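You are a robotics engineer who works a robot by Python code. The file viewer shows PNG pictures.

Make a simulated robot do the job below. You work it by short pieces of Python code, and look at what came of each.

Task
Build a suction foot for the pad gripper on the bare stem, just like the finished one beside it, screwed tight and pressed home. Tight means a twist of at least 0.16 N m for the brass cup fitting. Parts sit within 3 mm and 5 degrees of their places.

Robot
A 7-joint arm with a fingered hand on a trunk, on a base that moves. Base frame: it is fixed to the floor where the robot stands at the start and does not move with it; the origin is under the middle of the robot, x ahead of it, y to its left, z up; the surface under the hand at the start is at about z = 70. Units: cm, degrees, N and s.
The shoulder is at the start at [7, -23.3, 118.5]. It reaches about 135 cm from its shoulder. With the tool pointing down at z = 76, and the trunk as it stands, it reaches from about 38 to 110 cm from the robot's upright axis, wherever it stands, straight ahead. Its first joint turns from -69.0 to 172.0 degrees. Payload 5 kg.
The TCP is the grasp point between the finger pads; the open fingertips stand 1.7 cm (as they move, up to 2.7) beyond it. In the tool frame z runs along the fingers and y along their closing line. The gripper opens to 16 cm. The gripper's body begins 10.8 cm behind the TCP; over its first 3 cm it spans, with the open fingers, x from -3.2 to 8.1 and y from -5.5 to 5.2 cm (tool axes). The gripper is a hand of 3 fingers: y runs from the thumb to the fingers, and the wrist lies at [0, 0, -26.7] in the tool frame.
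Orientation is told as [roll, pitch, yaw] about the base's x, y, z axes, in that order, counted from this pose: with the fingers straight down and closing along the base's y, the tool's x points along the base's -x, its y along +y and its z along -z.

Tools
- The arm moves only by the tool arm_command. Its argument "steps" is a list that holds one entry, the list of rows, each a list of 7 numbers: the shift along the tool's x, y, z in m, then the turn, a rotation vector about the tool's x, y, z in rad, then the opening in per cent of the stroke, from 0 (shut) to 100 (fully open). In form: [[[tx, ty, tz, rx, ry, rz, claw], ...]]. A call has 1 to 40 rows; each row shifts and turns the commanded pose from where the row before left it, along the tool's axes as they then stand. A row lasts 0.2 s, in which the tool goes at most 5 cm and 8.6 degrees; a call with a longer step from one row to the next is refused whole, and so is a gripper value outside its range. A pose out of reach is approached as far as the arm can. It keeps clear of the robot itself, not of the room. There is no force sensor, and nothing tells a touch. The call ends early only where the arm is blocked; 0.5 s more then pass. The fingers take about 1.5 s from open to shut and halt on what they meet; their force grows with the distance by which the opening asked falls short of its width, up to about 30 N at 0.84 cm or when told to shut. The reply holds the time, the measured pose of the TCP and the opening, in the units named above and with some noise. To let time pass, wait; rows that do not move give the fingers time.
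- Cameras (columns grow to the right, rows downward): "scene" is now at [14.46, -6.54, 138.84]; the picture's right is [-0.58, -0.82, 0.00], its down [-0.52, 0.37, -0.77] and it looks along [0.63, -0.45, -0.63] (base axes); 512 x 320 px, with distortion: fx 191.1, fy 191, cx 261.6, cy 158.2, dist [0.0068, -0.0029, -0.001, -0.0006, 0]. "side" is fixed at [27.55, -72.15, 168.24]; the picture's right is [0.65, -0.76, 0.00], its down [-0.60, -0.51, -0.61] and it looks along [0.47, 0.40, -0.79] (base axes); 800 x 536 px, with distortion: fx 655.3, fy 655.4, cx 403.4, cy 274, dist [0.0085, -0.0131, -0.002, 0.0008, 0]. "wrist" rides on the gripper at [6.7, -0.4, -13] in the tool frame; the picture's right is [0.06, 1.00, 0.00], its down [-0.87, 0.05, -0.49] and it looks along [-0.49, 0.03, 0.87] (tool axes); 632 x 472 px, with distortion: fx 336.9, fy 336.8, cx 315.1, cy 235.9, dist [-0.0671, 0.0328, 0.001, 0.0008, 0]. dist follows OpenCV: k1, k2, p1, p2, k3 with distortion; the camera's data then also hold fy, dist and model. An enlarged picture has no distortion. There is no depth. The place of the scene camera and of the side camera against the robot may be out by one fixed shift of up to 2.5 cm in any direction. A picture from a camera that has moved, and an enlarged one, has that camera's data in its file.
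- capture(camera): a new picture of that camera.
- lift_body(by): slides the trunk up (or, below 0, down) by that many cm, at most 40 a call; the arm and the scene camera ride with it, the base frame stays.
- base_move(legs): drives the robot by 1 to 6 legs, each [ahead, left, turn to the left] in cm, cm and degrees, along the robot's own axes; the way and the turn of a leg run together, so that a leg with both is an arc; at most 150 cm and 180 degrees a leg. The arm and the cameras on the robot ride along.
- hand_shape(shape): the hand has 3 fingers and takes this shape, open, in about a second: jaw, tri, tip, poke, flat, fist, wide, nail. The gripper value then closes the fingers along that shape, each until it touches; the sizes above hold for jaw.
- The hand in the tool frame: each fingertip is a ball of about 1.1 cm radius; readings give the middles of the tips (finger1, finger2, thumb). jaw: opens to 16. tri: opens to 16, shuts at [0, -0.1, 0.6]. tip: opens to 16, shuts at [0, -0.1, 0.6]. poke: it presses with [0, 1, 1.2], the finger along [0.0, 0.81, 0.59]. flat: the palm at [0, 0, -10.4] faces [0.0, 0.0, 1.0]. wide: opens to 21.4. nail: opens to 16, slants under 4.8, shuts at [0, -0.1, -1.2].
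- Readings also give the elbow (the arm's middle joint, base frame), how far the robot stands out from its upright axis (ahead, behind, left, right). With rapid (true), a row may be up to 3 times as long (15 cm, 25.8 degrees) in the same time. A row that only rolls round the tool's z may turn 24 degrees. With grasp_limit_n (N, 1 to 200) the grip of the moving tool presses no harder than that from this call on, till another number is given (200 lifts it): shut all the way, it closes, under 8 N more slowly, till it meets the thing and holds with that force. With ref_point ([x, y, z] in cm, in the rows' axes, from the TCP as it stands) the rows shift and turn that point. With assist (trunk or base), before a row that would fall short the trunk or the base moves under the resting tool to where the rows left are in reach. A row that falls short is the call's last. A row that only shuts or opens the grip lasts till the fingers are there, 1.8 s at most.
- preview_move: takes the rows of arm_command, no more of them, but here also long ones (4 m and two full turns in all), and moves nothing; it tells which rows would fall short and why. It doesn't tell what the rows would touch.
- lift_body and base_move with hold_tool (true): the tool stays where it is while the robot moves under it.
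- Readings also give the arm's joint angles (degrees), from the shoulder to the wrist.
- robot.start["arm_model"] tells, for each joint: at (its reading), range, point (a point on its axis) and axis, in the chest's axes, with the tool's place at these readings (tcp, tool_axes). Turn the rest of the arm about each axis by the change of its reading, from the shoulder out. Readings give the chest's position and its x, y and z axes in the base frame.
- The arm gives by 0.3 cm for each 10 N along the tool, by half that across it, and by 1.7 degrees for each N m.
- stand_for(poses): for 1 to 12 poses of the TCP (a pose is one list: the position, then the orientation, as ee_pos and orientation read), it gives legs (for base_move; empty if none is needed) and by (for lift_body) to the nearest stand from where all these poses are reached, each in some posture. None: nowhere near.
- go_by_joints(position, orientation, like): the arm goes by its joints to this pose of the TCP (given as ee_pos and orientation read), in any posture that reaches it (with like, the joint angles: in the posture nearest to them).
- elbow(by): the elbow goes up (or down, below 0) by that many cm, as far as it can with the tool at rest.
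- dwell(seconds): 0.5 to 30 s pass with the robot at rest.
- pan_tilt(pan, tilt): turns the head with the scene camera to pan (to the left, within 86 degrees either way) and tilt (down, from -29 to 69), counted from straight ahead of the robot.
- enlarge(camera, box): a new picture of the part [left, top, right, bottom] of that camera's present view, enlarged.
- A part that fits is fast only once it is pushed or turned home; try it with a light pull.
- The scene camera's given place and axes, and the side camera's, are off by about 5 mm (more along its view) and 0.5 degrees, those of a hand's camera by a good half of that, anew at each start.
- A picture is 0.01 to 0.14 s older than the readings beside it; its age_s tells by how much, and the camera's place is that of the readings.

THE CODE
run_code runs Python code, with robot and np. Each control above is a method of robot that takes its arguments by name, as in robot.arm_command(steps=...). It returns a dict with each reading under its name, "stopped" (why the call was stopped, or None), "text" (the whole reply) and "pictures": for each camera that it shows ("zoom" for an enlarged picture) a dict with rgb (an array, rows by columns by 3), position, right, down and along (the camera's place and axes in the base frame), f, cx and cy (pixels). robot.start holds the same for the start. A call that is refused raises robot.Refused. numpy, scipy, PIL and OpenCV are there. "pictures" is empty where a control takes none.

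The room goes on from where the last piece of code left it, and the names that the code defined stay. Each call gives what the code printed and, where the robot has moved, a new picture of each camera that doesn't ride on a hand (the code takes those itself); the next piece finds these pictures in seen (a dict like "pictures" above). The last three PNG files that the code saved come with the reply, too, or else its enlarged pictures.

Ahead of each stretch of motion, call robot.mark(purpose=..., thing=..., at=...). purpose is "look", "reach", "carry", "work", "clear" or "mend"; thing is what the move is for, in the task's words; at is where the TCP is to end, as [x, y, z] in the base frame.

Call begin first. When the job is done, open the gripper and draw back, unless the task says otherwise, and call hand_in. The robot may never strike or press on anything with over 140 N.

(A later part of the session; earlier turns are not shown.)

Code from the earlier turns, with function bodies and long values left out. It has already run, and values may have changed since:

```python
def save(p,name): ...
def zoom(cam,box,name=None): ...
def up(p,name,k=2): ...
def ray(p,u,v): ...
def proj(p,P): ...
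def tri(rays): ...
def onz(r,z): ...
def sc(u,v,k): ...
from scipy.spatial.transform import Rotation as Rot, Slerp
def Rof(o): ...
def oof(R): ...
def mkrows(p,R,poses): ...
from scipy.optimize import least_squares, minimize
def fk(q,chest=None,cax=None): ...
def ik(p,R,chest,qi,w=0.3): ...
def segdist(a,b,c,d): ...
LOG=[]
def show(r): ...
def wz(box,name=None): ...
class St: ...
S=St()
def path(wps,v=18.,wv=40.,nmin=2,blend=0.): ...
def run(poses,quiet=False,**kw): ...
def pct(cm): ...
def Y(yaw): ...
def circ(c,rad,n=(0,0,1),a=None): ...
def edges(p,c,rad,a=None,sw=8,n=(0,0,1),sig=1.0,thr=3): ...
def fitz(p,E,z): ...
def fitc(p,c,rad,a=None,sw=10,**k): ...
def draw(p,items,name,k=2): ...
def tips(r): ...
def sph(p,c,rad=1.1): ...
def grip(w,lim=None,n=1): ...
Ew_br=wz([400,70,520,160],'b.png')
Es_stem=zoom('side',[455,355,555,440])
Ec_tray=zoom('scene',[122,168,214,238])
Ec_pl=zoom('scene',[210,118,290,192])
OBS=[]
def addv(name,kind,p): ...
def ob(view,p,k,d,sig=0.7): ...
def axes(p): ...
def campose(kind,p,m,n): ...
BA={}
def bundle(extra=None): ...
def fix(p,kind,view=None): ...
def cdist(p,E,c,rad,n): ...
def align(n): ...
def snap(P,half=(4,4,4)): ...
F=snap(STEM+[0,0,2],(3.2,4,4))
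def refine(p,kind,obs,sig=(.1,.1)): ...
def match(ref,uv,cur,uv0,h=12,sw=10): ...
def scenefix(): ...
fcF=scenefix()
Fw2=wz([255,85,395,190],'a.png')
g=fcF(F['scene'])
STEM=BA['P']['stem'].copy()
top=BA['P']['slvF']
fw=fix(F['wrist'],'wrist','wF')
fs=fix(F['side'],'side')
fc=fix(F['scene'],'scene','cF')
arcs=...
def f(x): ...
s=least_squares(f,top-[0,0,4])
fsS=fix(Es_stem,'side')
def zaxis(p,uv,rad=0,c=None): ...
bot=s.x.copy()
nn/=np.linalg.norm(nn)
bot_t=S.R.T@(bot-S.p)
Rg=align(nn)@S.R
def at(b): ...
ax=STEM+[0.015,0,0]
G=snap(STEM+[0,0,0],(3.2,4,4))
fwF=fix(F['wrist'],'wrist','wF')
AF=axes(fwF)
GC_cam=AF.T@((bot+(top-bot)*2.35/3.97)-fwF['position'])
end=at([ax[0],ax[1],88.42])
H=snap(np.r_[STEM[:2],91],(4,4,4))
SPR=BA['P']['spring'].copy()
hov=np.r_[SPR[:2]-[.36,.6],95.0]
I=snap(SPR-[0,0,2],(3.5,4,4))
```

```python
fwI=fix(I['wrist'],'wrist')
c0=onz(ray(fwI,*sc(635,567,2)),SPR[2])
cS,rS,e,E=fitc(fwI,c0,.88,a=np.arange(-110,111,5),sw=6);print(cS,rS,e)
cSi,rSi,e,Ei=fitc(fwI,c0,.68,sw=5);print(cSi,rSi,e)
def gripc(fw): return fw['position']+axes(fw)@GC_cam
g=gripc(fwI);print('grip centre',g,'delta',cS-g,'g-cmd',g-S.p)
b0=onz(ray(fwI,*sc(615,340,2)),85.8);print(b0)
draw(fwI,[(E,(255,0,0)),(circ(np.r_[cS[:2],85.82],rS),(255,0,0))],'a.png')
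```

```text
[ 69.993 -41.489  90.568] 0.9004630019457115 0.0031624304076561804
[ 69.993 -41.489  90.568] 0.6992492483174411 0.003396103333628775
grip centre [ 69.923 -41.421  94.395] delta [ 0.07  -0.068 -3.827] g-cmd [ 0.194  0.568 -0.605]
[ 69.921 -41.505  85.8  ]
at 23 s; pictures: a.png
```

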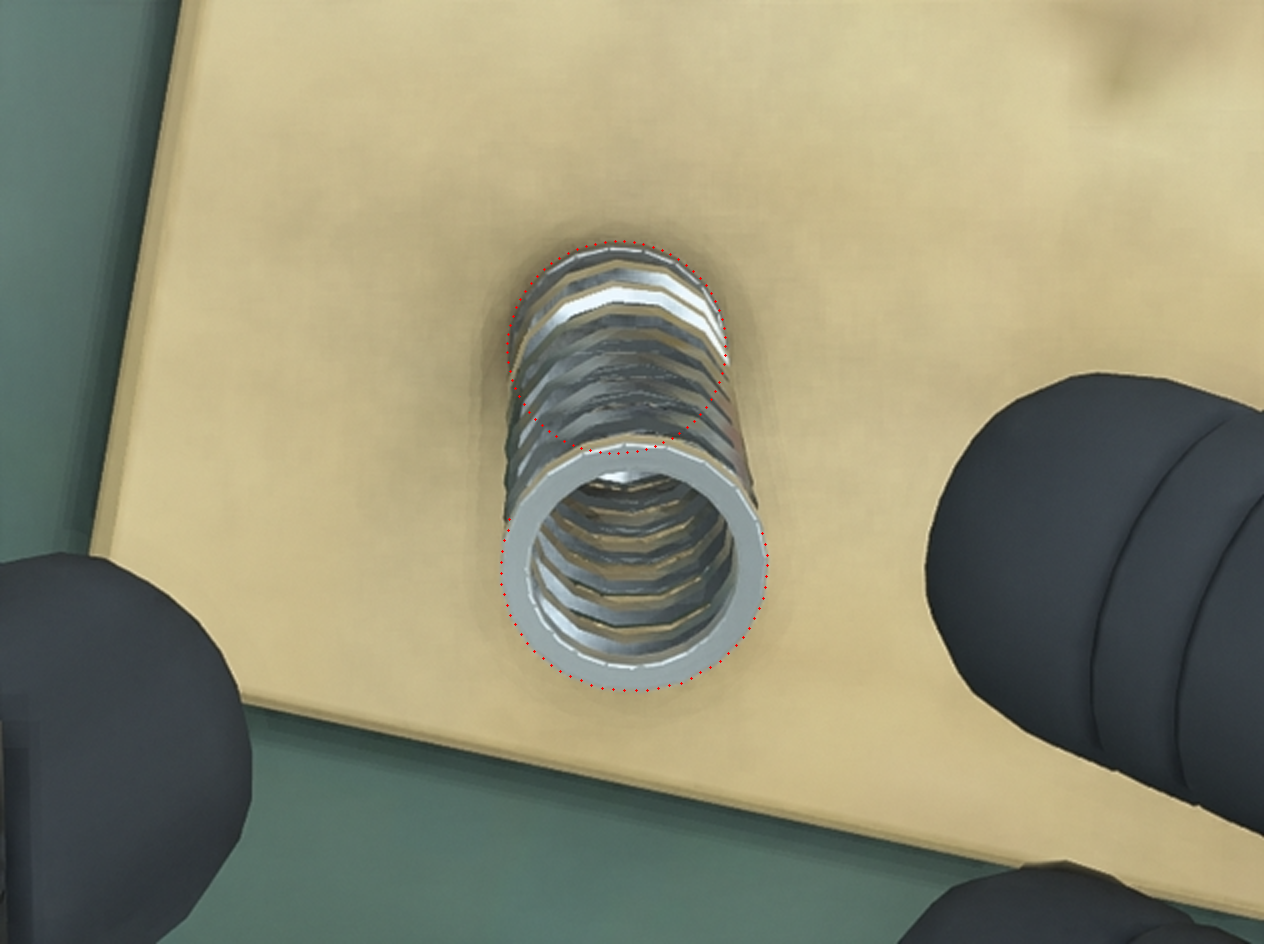

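```python
gp=np.r_[S.p[:2]+[.06,-.07],89.5]
robot.mark(purpose='reach',thing='silver spring',at=list(map(float,gp)))
r=run(path([(gp,None,pct(3.3))],v=7))
r=grip(0,6)
J1=wz([200,150,420,315],'a.png');J=snap(SPR-[0,0,2],(3.5,4,4));up(J['scene'],'b.png',2)
```

```text
{'t': 24.6, 'stopped': None, 'ee_pos': [69.82, -42.08, 89.47], 'orientation': [0.3, -0.1, -0.4], 'width': 3.38, 'fingertips': [[1.46, 2.68, 0.68], [-1.55, 2.79, 0.62], [0.0, -2.97, 0.45]], 'joint angles': [119.4, 29.3, -121.6, 114.0, -64.9, 16.6, 81.4]}
cmd [ 69.79 -42.06  89.5 ] [0. 0. 0.] err [ 0.03 -0.02 -0.03] pics []
{'t': 26.5, 'stopped': None, 'ee_pos': [69.82, -42.04, 89.49], 'orientation': [0.3, -0.1, -0.3], 'width': 0.62, 'fingertips': [[1.47, 1.24, 0.47], [-1.5, 1.3, 0.6], [0.01, -1.38, 0.37]], 'joint angles': [119.4, 29.3, -121.6, 114.0, -64.9, 16.6, 81.4]}
cmd [ 69.79 -42.06  89.5 ] [0. 0. 0.] err [ 0.03  0.02 -0.01] pics []
at 27 s; pictures: scene, side, a.png, b.png
```

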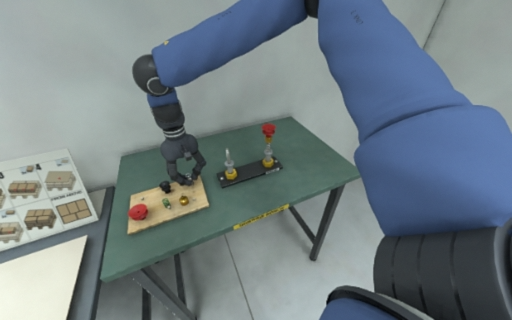

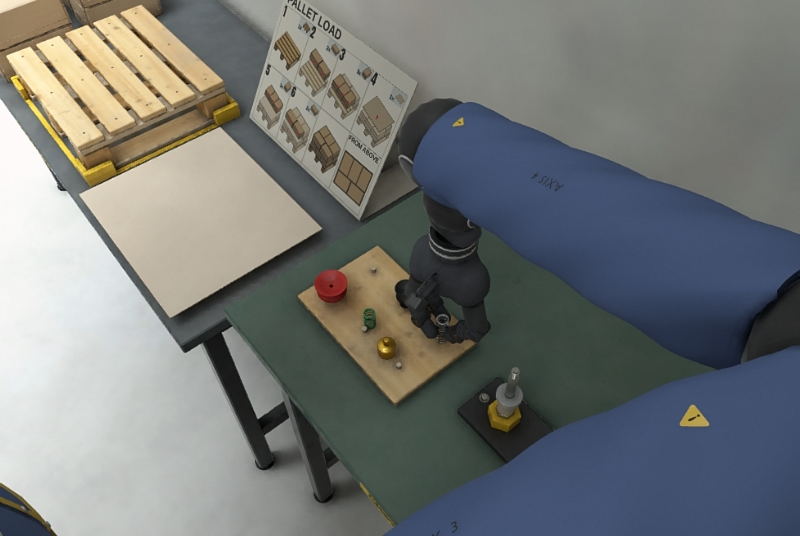

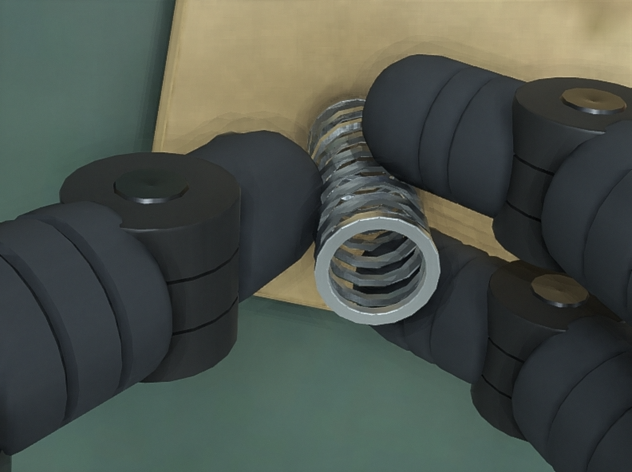

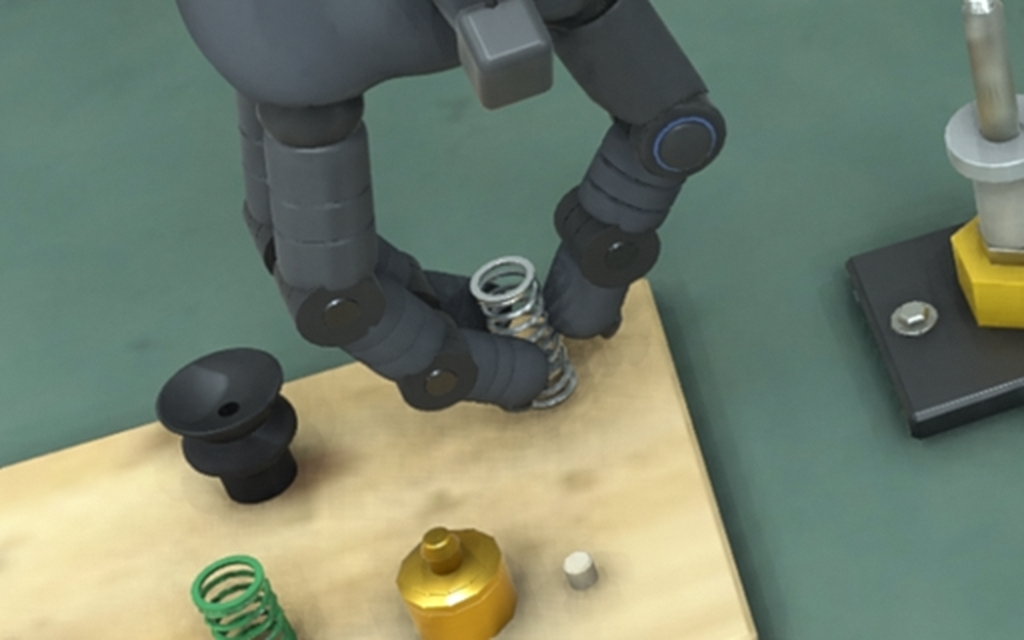

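```python
fw=fix(J1,'wrist')
c0=onz(ray(fw,377,270),90.6)
cT,rT,e,E=fitc(fw,c0,.9,a=np.arange(-110,111,5),sw=5);print(cT,rT,e)
zt=fw['position'][2]-(fw['position'][2]-90.6)*.9/rT
top=onz(ray(fw,*proj(fw,cT)[0]),zt);print(top)
arc=[(308,145),(310,130),(318,114),(331,103),(347,97),(362,97)]
def f(x):
    n=top-x
    return np.r_[cdist(fw,arc,x,.9,n),np.linalg.norm(n)-4.75]
s=least_squares(f,top-[0,0,4.75]);bot=s.x;nn=(top-bot)/4.75;print(bot,np.degrees(nn[:2]),abs(s.fun).max())
AJ=axes(fw);top_c=AJ.T@(top-fw['position']);bot_c=AJ.T@(bot-fw['position'])
g=gripc(fw);print(g-S.p)
bot_t=S.R.T@(bot-g+np.array([.30,.57,-.6]));n_t=S.R.T@nn
Rg=Rot.from_euler('z',-20,degrees=True).as_matrix()@align(nn)@S.R
tgt=at(STEM+[0,0,1.2]);print(tgt,oof(Rg))
def chain(*segs):
    keep=(S.p,S.R,S.w);out=[]
    for wps,kw in segs:
        out+=path(wps,**kw);S.p,S.R,S.w=out[-1]
    S.p,S.R,S.w=keep
    return out
robot.mark(purpose='carry',thing='silver spring',at=list(map(float,tgt)))
r=run(chain(([(S.p+[0,0,2],None,None)],dict(v=5)),([(S.p+[0,0,8],None,None),([68,-47.5,105.5],Y(-10),None),(tgt+[0,0,2.5],Rg,None),(tgt,Rg,None)],dict(v=14,blend=3.5))))
K=snap(STEM+[0,0,2.5],(3.6,4,4));K1=wz([200,150,420,315])
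bp=S.p+S.R@bot_t;npd=S.R@n_t
for cam,nm,k in(('wrist','a.png',2),('side','b.png',2),('scene','c.png',3)):
    up(K[cam],nm,k)
```

```text
[ 70.156 -41.519  90.6  ] 0.9005771276667245 0.004393021676712627
[ 70.151 -41.519  90.608]
[ 70.165 -41.69   85.86 ] [-0.158  2.059] 0.010114836887987384
[ 0.369  0.565 -0.666]
[ 65.083 -56.192 103.392] [  2.059   0.158 -19.997]
{'t': 30.4, 'stopped': None, 'ee_pos': [64.96, -56.3, 103.43], 'orientation': [2.1, 0.0, -20.0], 'width': 0.66, 'fingertips': [[1.47, 1.24, 0.47], [-1.5, 1.3, 0.6], [0.01, -1.38, 0.37]], 'joint angles': [136.2, 44.4, -125.0, 120.2, -72.0, 26.7, 90.3]}
cmd [ 65.08 -56.19 103.39] [  2.1   0.2 -20. ] err [-0.12 -0.11  0.04] pics []
at 30 s; pictures: scene, side, a.png, b.png, c.png
```

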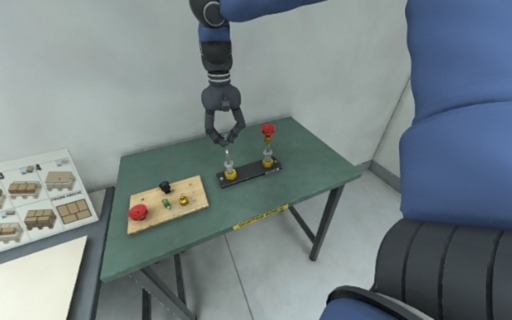

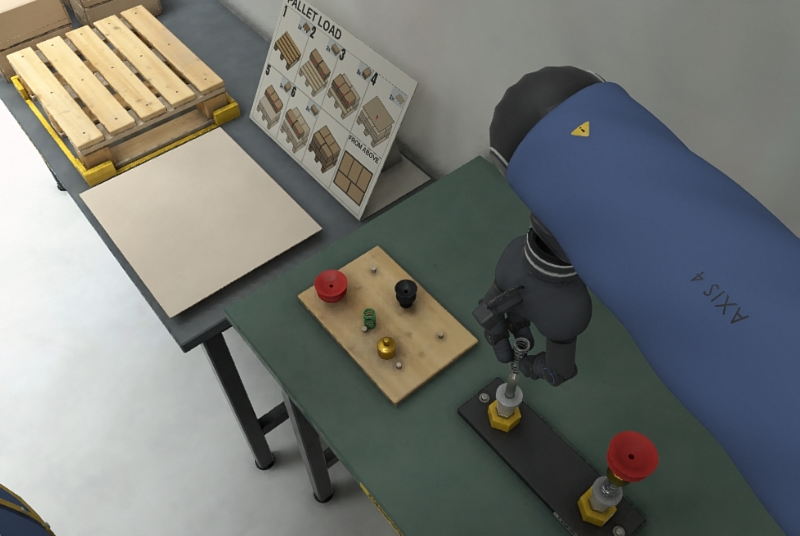

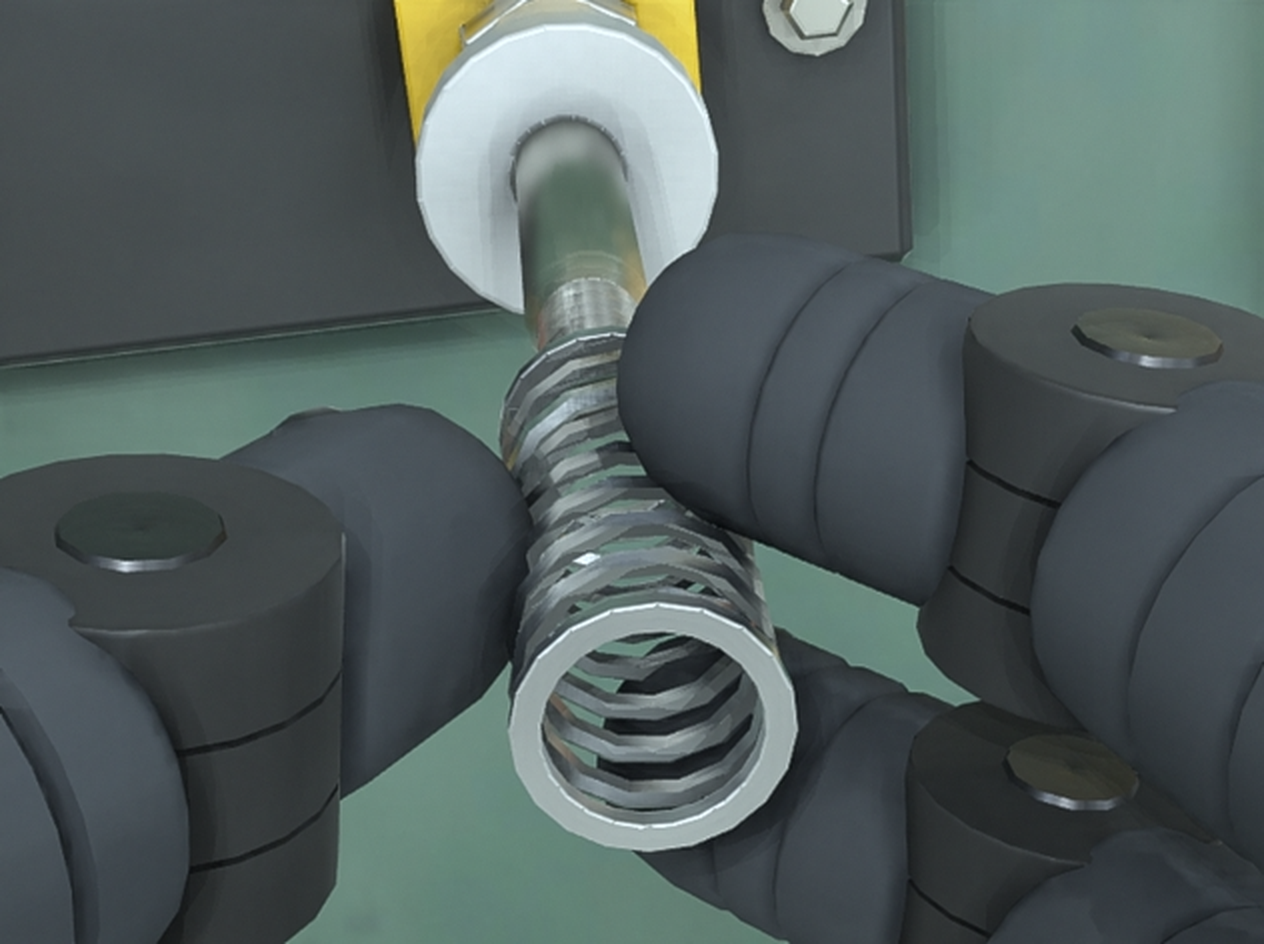

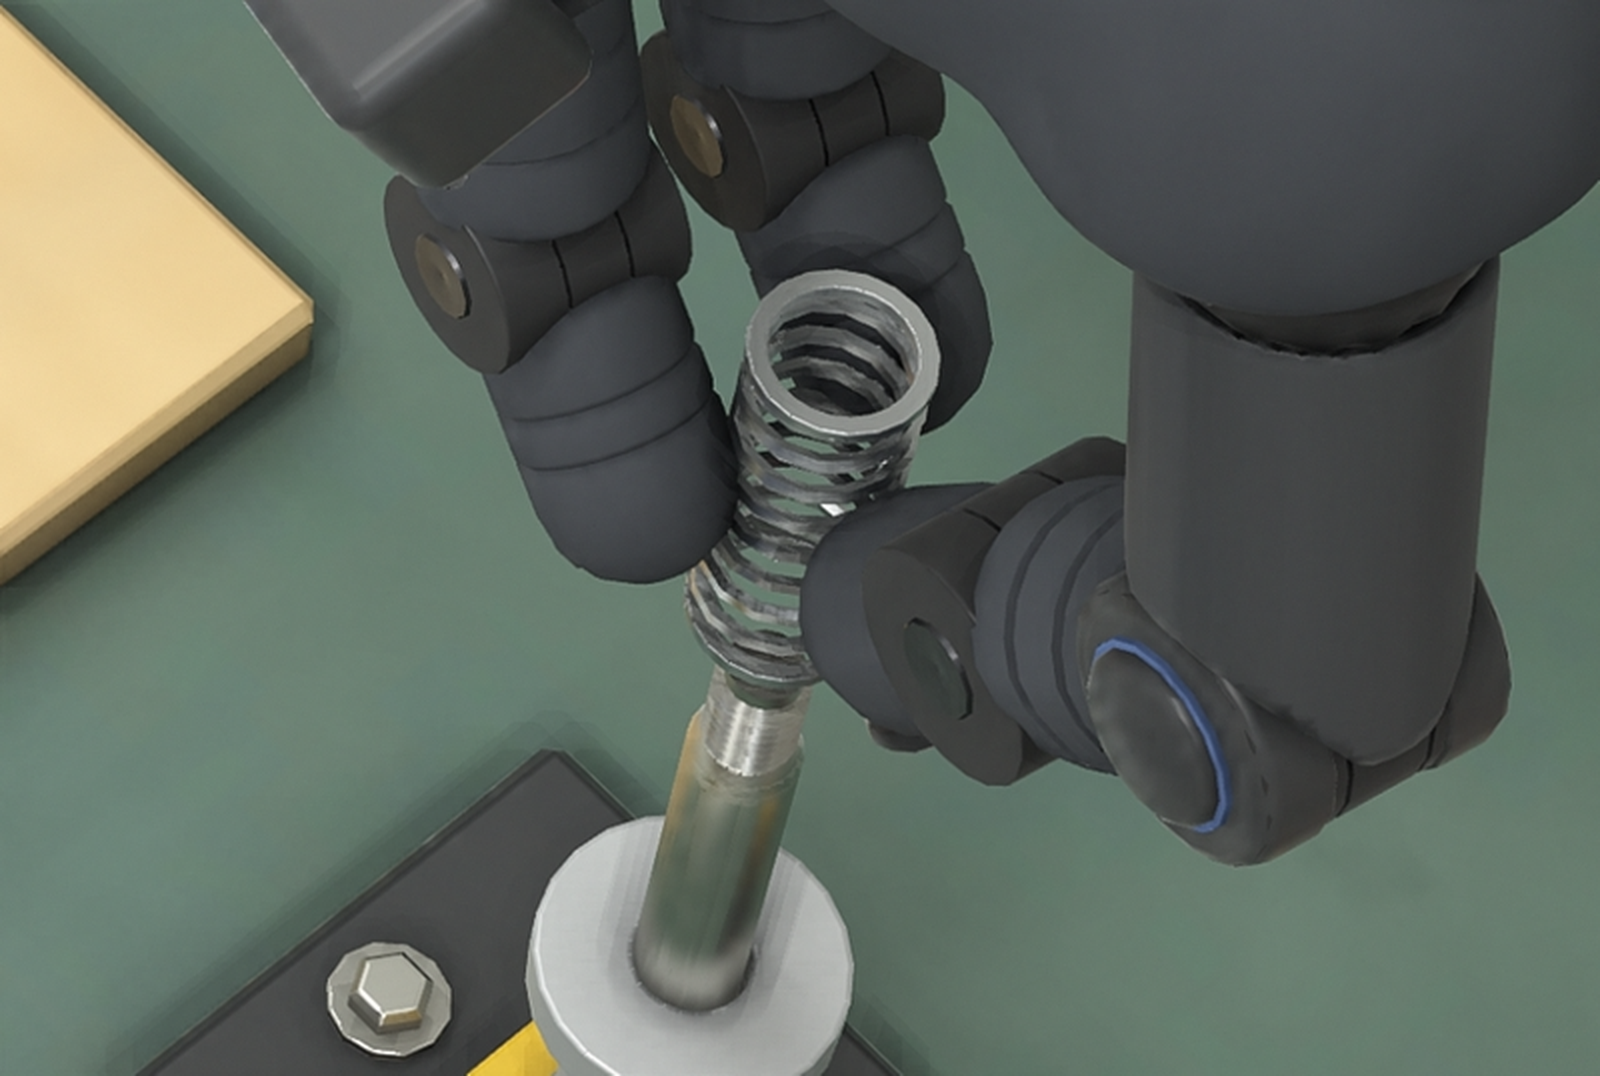

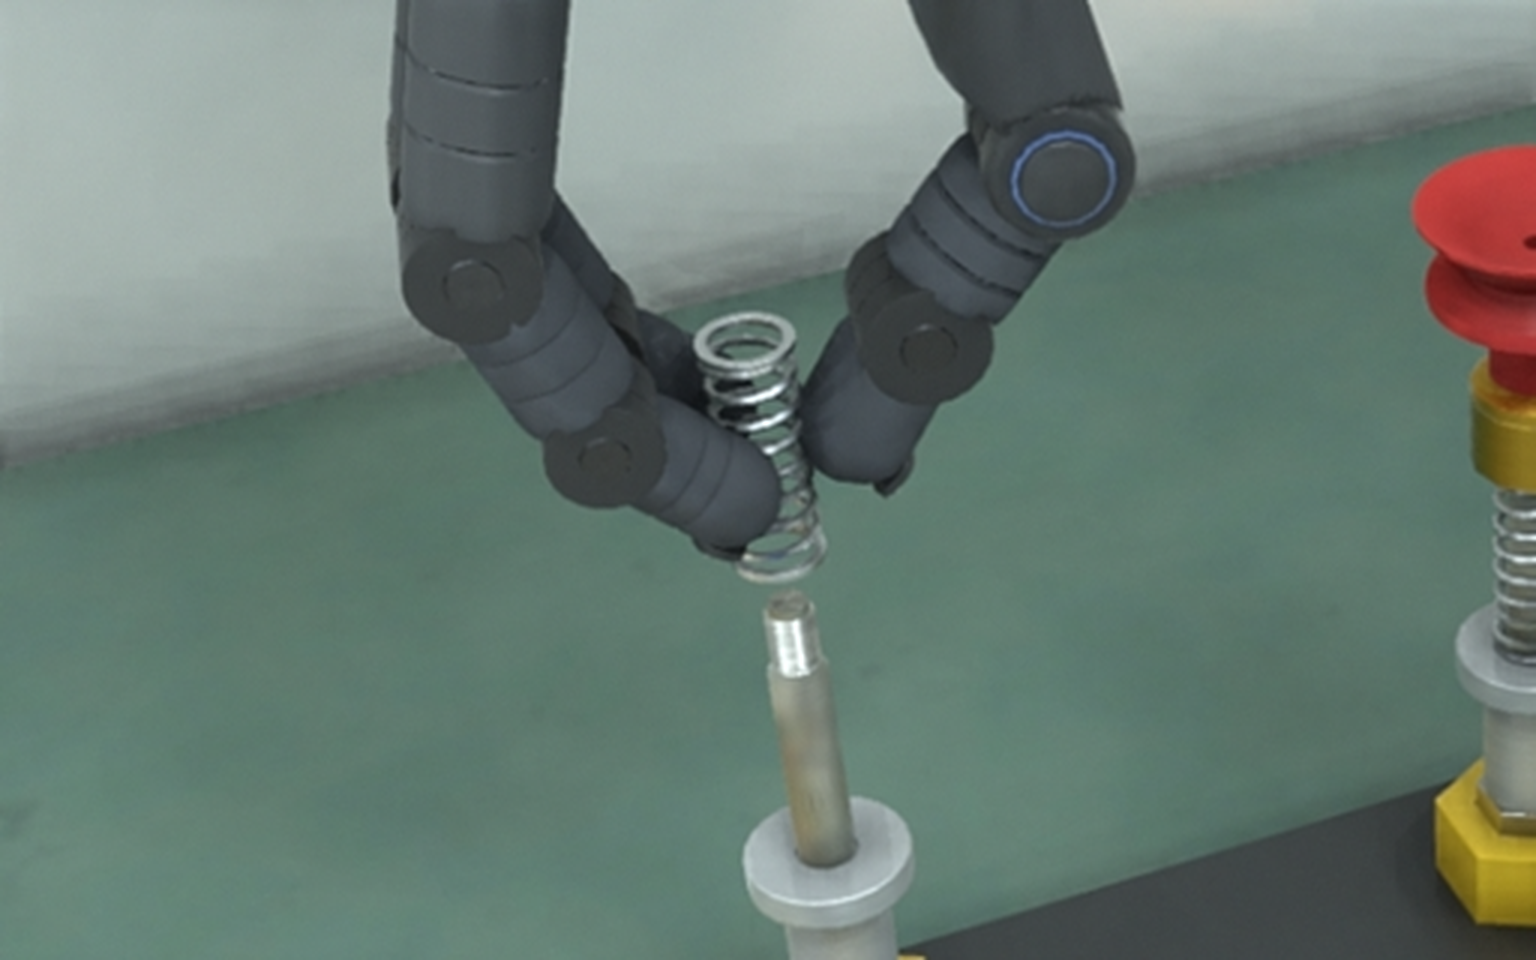

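```python
fcK=scenefix();fc=fcK(K['scene']);fs=fix(K['side'],'side')
addv('wK','wrist',K['wrist']);addv('cK','scene',K['scene'])
ob('cK',K['scene'],1,{k:proj(fc,BA['P'][k])[0] for k in('bolt1','bolt2','finhole','peg2')},.3)
ob('cK',K['scene'],3,dict(sprK=(746,338),k1K=(604,457),k2K=(928,349),stem=(789,603),flange=(828,853)),.6)
ob('side',K['side'],2,dict(sprK=(843,350),k1K=(441,276),k2K=(937,668),k4K=(696,135)),1.2)
fwK=fix(K['wrist'],'wrist')
cf,rf_,e,E=fitc(fwK,onz(ray(fwK,*sc(567,170,2)),92.38),1.68,a=np.arange(70,291,5),sw=6);print(cf,rf_,e)
ob('wK',K['wrist'],2,dict(sprK=(653,728),k1K=(1147,334),k2K=(140,526),k4K=(1071,766),bolt1=(818,10)),1.2)
ob('wK',K['wrist'],1,dict(flange=proj(fwK,cf)[0]),1)
cf2,rf2,e,E=fitc(fs,np.r_[STEM[:2],92.38],1.68,a=np.r_[np.arange(-80,-10,5),np.arange(50,110,5)],sw=6);print(cf2,rf2,e)
ob('side',K['side'],1,dict(flange=proj(fs,cf2)[0]),1.5)
bundle();print(BA['M'],BA['N']['wK'])
STEM=BA['P']['stem'].copy();top=BA['P']['sprK'];print(STEM,top,BA['P']['flange'])
fw=fix(K['wrist'],'wrist','wK');fs=fix(K['side'],'side');fc=fix(K['scene'],'scene','cK')
arcs=[(fw,[sc(*e,2) for e in [(499,435),(503,400),(520,370),(548,346),(585,333),(618,331)]]),
      (fs,[sc(*e,2) for e in [(686,615),(697,645),(722,672),(755,687),(790,689),(815,683)]]),
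      (fc,[sc(*e,3) for e in [(738,570),(752,581),(775,584),(803,577),(822,563),(827,550)]])]
def f(x):
    b=x[:3];n=top-b
    return np.r_[np.concatenate([cdist(p,E,b,.9,n) for p,E in arcs])]
s=least_squares(f,top-[0,0,4.7]);print(s.x,abs(s.fun).max(),'bot-stem',s.x-STEM,'top-stem',top-STEM)
```

```text
8 matches
scene pose noise [ 0.09 -0.12 -0.06  0.03 -0.04  0.13] res 2.2
[ 65.743 -56.052  92.38 ] 1.696393490337794 0.004873172457846353
[ 65.569 -55.818  92.38 ] 1.6940067269340164 0.0032524207121157334
rms 0.58 [('cE', 'hexB', array([-0.9,  2.5])), ('wF', 'hexF', array([-2.9, -0.5]))]
{'wrist': array([-0.173, -0.195, -0.083,  0.001, -0.115, -0.139]), 'scene': array([ 0.01 ,  1.21 , -0.908,  0.233, -0.817,  0.155]), 'side': array([-0.646,  1.064, -0.075, -0.033,  0.052,  0.284])} [-0.041  0.088 -0.001  0.046  0.066  0.026]
[ 65.357 -56.009  98.619] [ 65.277 -55.922 104.655] [ 65.437 -56.001  92.276]
[ 65.31  -55.935  99.818] 0.04875062481676221 bot-stem [-0.047  0.074  1.199] top-stem [-0.08   0.087  6.036]
at 30 s; pictures: 111_zoom.png, 112_zoom.png
```

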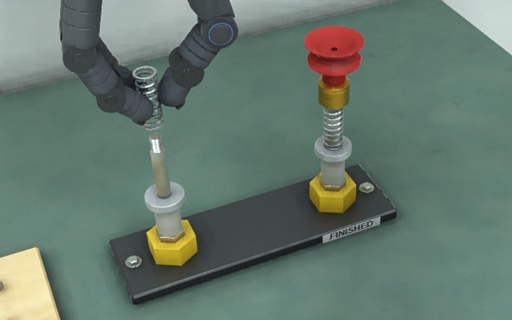

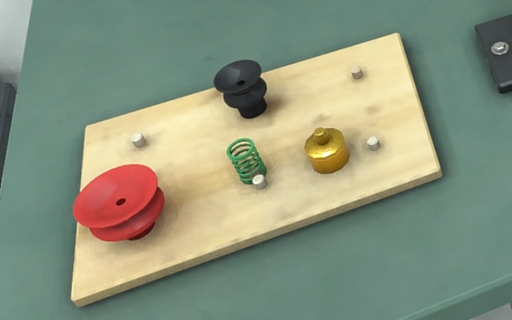

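```python
def scenefix():
    obs=[]
    for ref,box,ks in((fix(Ec_pl,'scene','cE'),[210,118,290,192],('bolt1','bolt2','hexA','finhole')),(fix(Ec_tray,'scene','cE'),[122,168,214,238],('peg1','peg2','blackhole','green'))):
        cur=zoom('scene',box)
        for k in ks:
            P=BA['P'][k];uv,q=match(ref,proj(ref,P)[0],cur,proj(fix(cur,'scene'),P)[0],h=(22 if k=='finhole' else 11))
            if q>.93: obs.append((cur,uv,P,.2))
    print(len(obs),'matches');return refine(None,'scene',obs)
OBS[:]=[o for o in OBS if not(o[0]=='cK' and o[1] in('bolt1','bolt2','finhole','peg2'))]
fc=scenefix()(K['scene'])
ob('cK',K['scene'],1,{k:proj(fc,BA['P'][k])[0] for k in('bolt1','bolt2','finhole','peg2')},.3)
bundle();STEM=BA['P']['stem'].copy();top=BA['P']['sprK'];print(BA['M'],STEM,top,BA['P']['flange'])
arcs=[(q,a[1]) for q,a in zip((fix(K['wrist'],'wrist','wK'),fix(K['side'],'side'),fix(K['scene'],'scene','cK')),arcs)]
s=least_squares(f,top-[0,0,4.7]);bot=s.x;print(abs(s.fun).max(),'bot-stem',bot-STEM,'top-stem',top-STEM)
d=(STEM-(bot*.7+top*.3))[:2];d[0]+=.02;print(d)
dz=BA['P']['flange'][2]+.05-bot[2]
end=S.p+np.r_[d,dz]
robot.mark(purpose='carry',thing='silver spring',at=list(map(float,end)))
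r=run(chain(([(S.p+np.r_[d,-.8],None,None),(S.p+np.r_[d,-3.2],None,None)],dict(v=3)),([(end,None,None)],dict(v=5))))
L=snap(np.r_[STEM[:2],95],(4,4,4));L1=wz([200,150,420,315],'a.png');up(L['scene'],'b.png',2)
```

```text
8 matches
scene pose noise [-0.02 -0.03  0.    0.03  0.01  0.02] res 1.0
rms 0.53 [('cE', 'hexB', array([-0.9,  2.5])), ('wF', 'hexF', array([-2.9, -0.5]))]
{'wrist': array([-0.184, -0.183, -0.079, -0.002, -0.097, -0.137]), 'scene': array([ 0.02 ,  1.234, -0.884,  0.223, -0.788,  0.148]), 'side': array([-0.629,  1.026, -0.087, -0.019,  0.034,  0.277])} [ 65.377 -56.018  98.604] [ 65.292 -55.938 104.64 ] [ 65.456 -56.018  92.23 ]
0.03985309471271102 bot-stem [-0.041  0.058  1.173] top-stem [-0.085  0.08   6.035]
[ 0.074 -0.065]
{'t': 33.5, 'stopped': None, 'ee_pos': [65.08, -56.21, 96.04], 'orientation': [2.1, 0.0, -20.0], 'width': 0.68, 'fingertips': [[1.47, 1.24, 0.47], [-1.5, 1.3, 0.6], [0.01, -1.38, 0.37]], 'joint angles': [130.6, 44.9, -127.0, 121.9, -68.1, 19.8, 91.9]}
cmd [ 65.16 -56.26  95.9 ] [  2.1   0.2 -20. ] err [-0.08  0.05  0.14] pics []
at 34 s; pictures: scene, side, a.png, b.png
```

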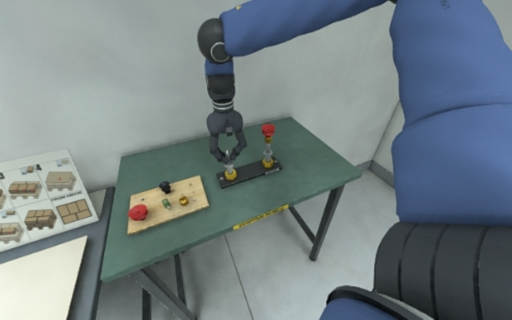

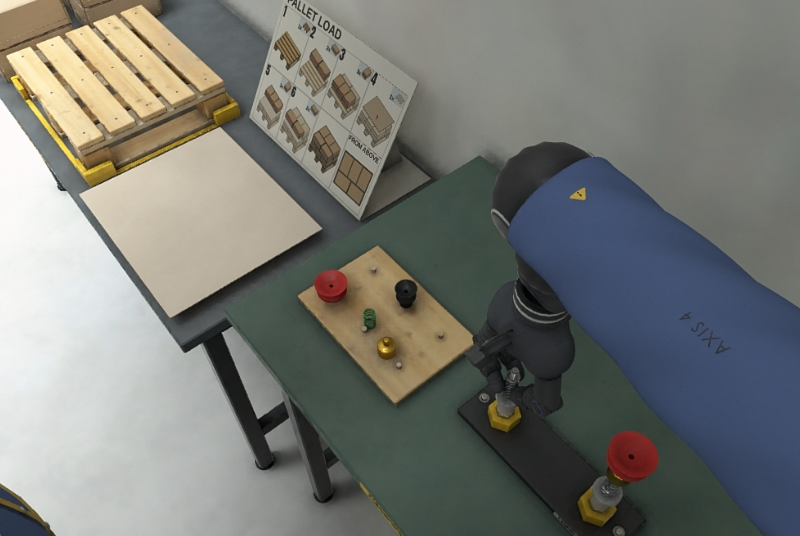

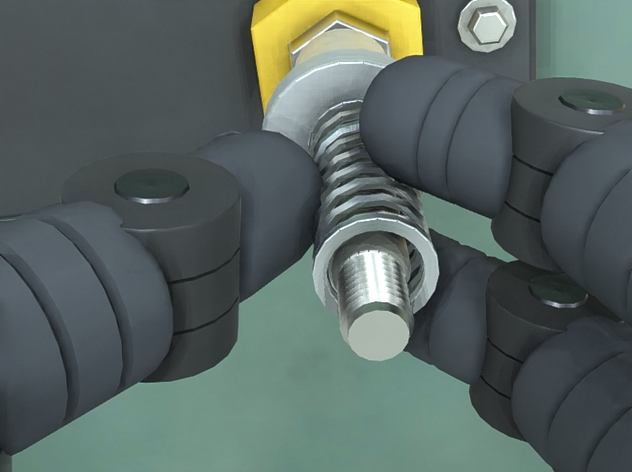

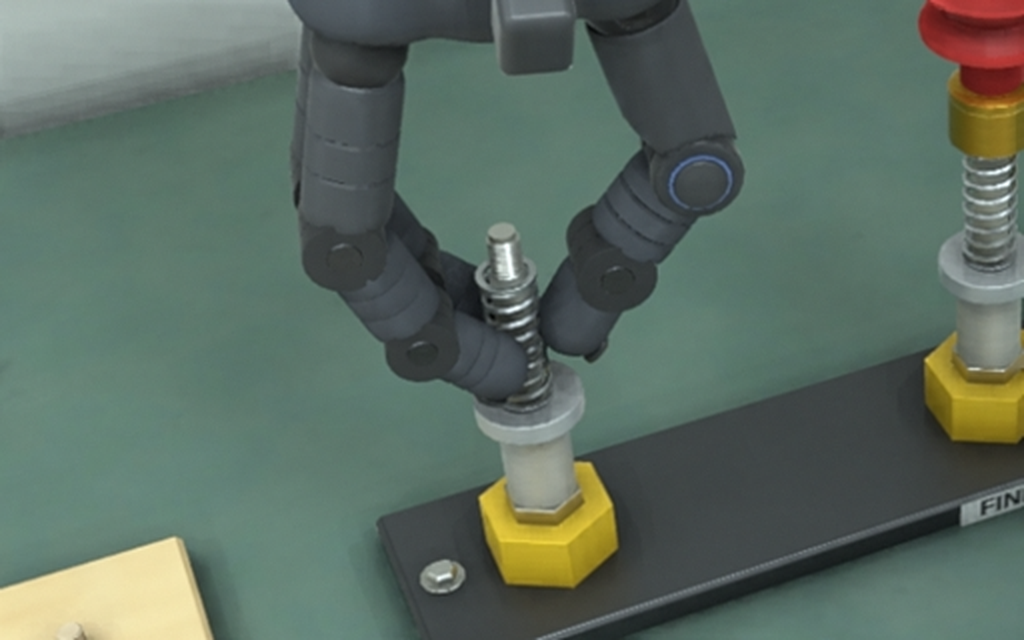

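```python
Lb=zoom('side',[350,325,425,375]);Lr=zoom('side',[295,260,370,310]);Lcb=zoom('scene',[128,180,196,225]);Lf=zoom('scene',[245,120,293,174])
fcL=scenefix()
BR=BA['P']['brass'];print(BR,BA['P']['redhole'],BA['P']['finhole'],BA['P']['peg1'])
def ruler(c,zs,rad): return [(circ(np.r_[c[:2],z],rr),col) for z,rr,col in zip(zs,rad,[(255,0,0),(0,255,255),(0,0,255),(255,255,255),(255,0,255),(0,255,0)])]
draw(fix(Lb,'side'),ruler(BR,[85.8,87.55,87.9,BR[2]],[1.4,1.4,1.0,.3]),'a.png',2)
draw(fix(Ew_br,'wrist','wE'),ruler(BR,[85.8,87.55,87.9,BR[2]],[1.4,1.4,1.0,.3]),'b.png',2)
FH=BA['P']['finhole']
draw(fcL(Lf),ruler(FH,[92.25,97.2,99.0,99.4,101.6,103.4],[1.7,1.4,1.4,1.0,2.25,2.5]),'c.png',3)
```

```text
8 matches
scene pose noise [-0.02 -0.03 -0.02  0.03 -0.02  0.02] res 1.6
[ 62.949 -37.116  88.914] [ 64.832 -24.393  88.759] [ 62.582 -71.797 102.409] [ 63.428 -32.288  86.585]
at 34 s; pictures: a.png, b.png, c.png
```

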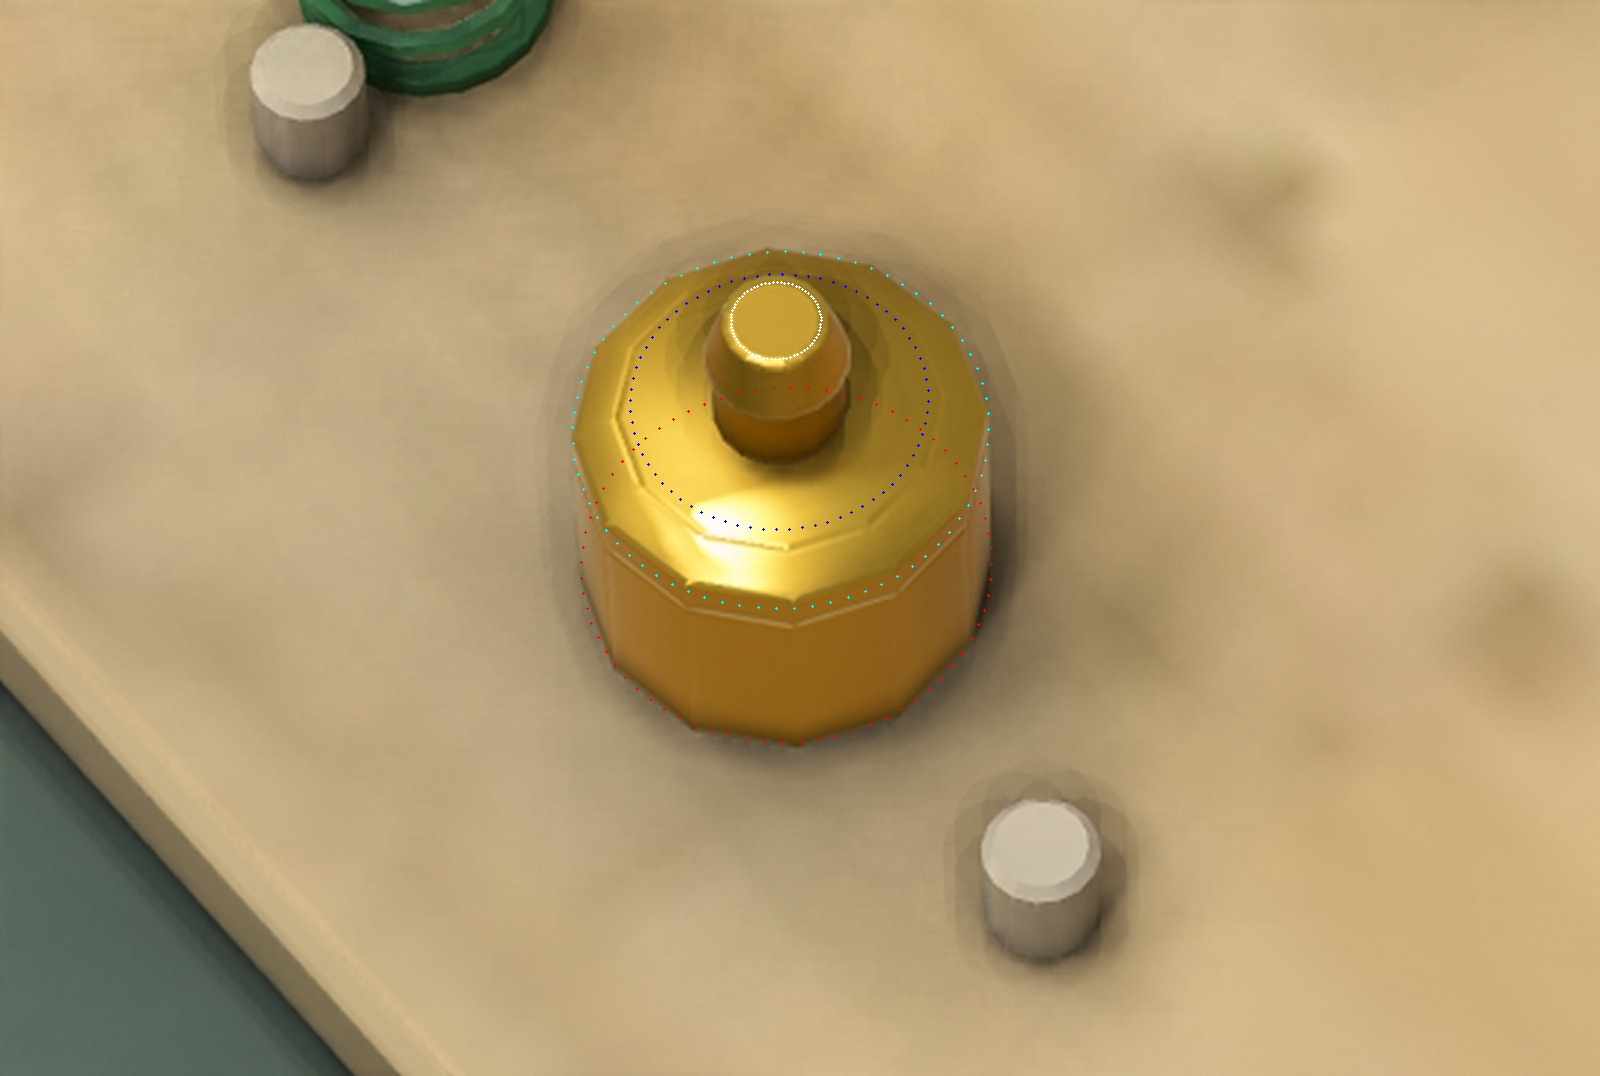

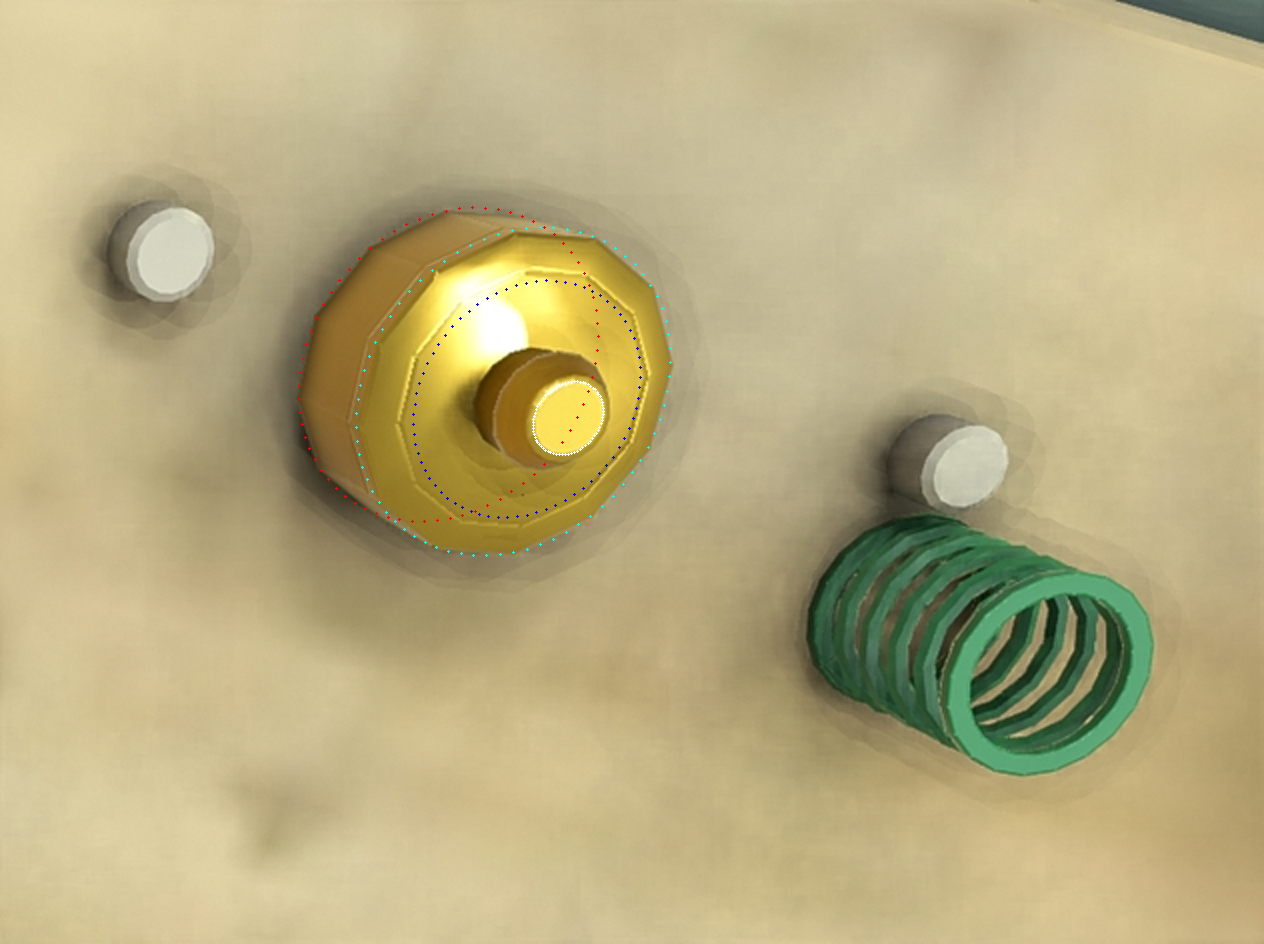

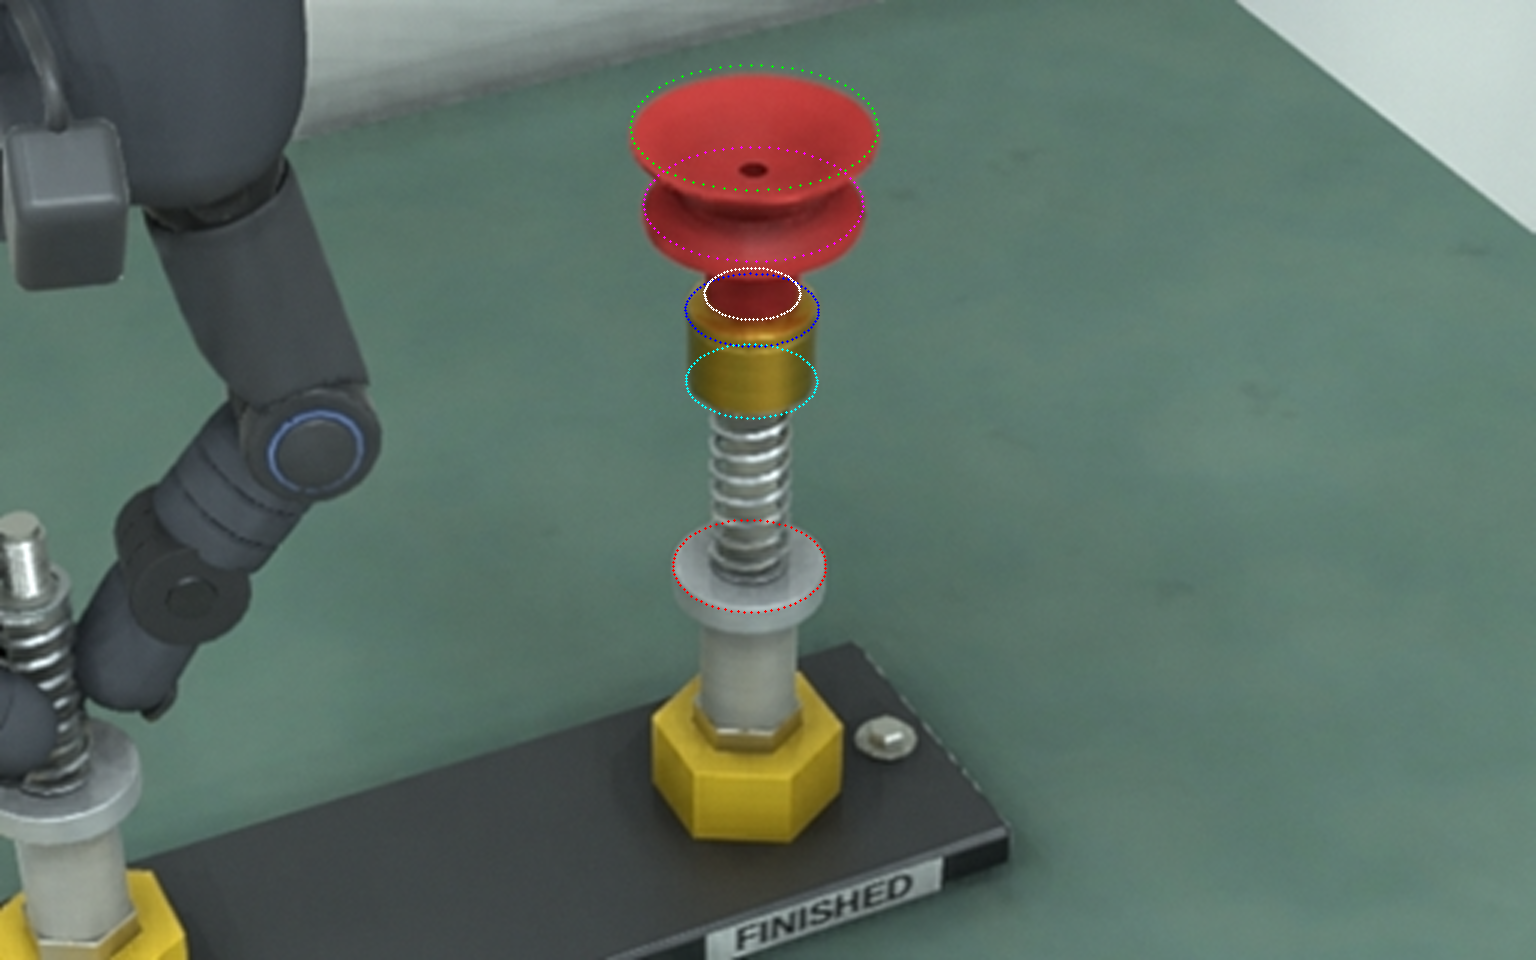

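```python
fw=fix(K['wrist'],'wrist','wK');fs=fix(K['side'],'side');fc=fix(K['scene'],'scene','cK')
def fitsph(arcs,c0):
    def f(x):
        out=[]
        for p,E,k in arcs:
            for e in E:
                o,d=ray(p,*sc(*e,k));out.append(np.linalg.norm(np.cross(x[:3]-o,d))-x[3])
        return out
    s=least_squares(f,[*c0,1.]);return s.x,abs(s.fun).max()
rK=[l for l in LOG if abs(l[3]['t']-30.4)<.05][0];TP=tips(rK[3])
f1,e1=fitsph([(fw,[(745,234),(700,245),(660,275),(630,320),(617,380),(630,445),(665,492)],2),(fs,[(540,530),(565,562),(605,580),(650,583),(695,568),(725,535),(738,490)],2),(fc,[(755,445),(773,465),(780,495),(773,522),(752,543)],3)],TP[0])
th,e2=fitsph([(fw,[(400,405),(450,418),(495,452),(525,500),(533,550),(522,620)],2),(fs,[(850,512),(820,540),(802,590),(803,640),(825,685),(865,718)],2),(fc,[(803,410),(802,440),(815,467),(845,483),(875,484)],3)],TP[2])
print(f1,e1,rK[1].T@(f1[:3]-rK[0]),rK[3]['fingertips'][0])
print(th,e2,rK[1].T@(th[:3]-rK[0]),rK[3]['fingertips'][2])
print('mean err',np.mean([np.array(l[3]['ee_pos'])-l[0] for l in LOG],0),np.std([np.array(l[3]['ee_pos'])-l[0] for l in LOG],0))
print('spring axis in cmd tool frame',rK[1].T@(bot+(top-bot)*.66-rK[0]))
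```

```text
[ 64.196 -54.64  102.371   1.034] 0.03439704740753602 [1.362 1.118 1.065] [1.47, 1.24, 0.47]
[ 64.624 -57.599 102.456   1.093] 0.057999577039651085 [-0.052 -1.512  0.882] [0.01, -1.38, 0.37]
mean err [-0.084 -0.055  0.053] [0.067 0.07  0.057]
spring axis in cmd tool frame [-0.127  0.294  0.416]
at 34 s; pictures: none, as the robot has not moved
```

```python
robot.mark(purpose='clear',thing='silver spring',at=list(map(float,S.p+[0,0,7])))
r=grip(pct(3.2))
BR=BA['P']['brass'].copy();BIAS=np.array([-.08,-.055,0])
Rb=Y(80);hov=np.r_[(BR-Rb@np.array([-.05,.25,0])-BIAS)[:2],93.0]
robot.mark(purpose='reach',thing='brass cup fitting',at=list(map(float,hov)))
p0=S.p.copy()
r=run(path([(p0+[0,0,4],None,None),(p0+[0,0,8],Y(-12),None),([64,-46,103],Y(30),pct(4)),(hov+[0,0,3.5],Y(76),pct(4.4)),(hov,Rb,None)],v=14,wv=32,blend=3))
M_=snap(BR-[0,0,1],(4.2,4,4));up(M_['wrist'],'a.png',2);up(M_['wrist_full'],'b.png',2);up(M_['scene'],'c.png',2)
```

```text
{'t': 34.7, 'stopped': None, 'ee_pos': [65.12, -56.25, 95.99], 'orientation': [2.1, 0.0, -20.0], 'width': 3.32, 'fingertips': [[1.53, 2.63, 0.61], [-1.41, 2.55, 0.62], [-0.01, -2.76, 0.58]], 'joint angles': [130.5, 44.9, -127.0, 121.9, -68.1, 19.8, 91.8]}
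cmd [ 65.16 -56.26  95.9 ] [  2.1   0.2 -20. ] err [-0.04  0.01  0.09] pics []
{'t': 39.8, 'stopped': None, 'ee_pos': [63.14, -37.13, 92.88], 'orientation': [0.4, 0.2, 79.6], 'width': 4.36, 'fingertips': [[1.52, 3.18, 0.66], [-1.5, 3.2, 0.53], [0.08, -3.3, 0.43]], 'joint angles': [127.3, 23.9, -124.4, 121.6, -58.0, 20.1, 13.1]}
cmd [ 63.27 -37.15  93.  ] [ 0.  0. 80.] err [-0.13  0.02 -0.12] pics []
at 40 s; pictures: scene, side, a.png, b.png, c.png
```

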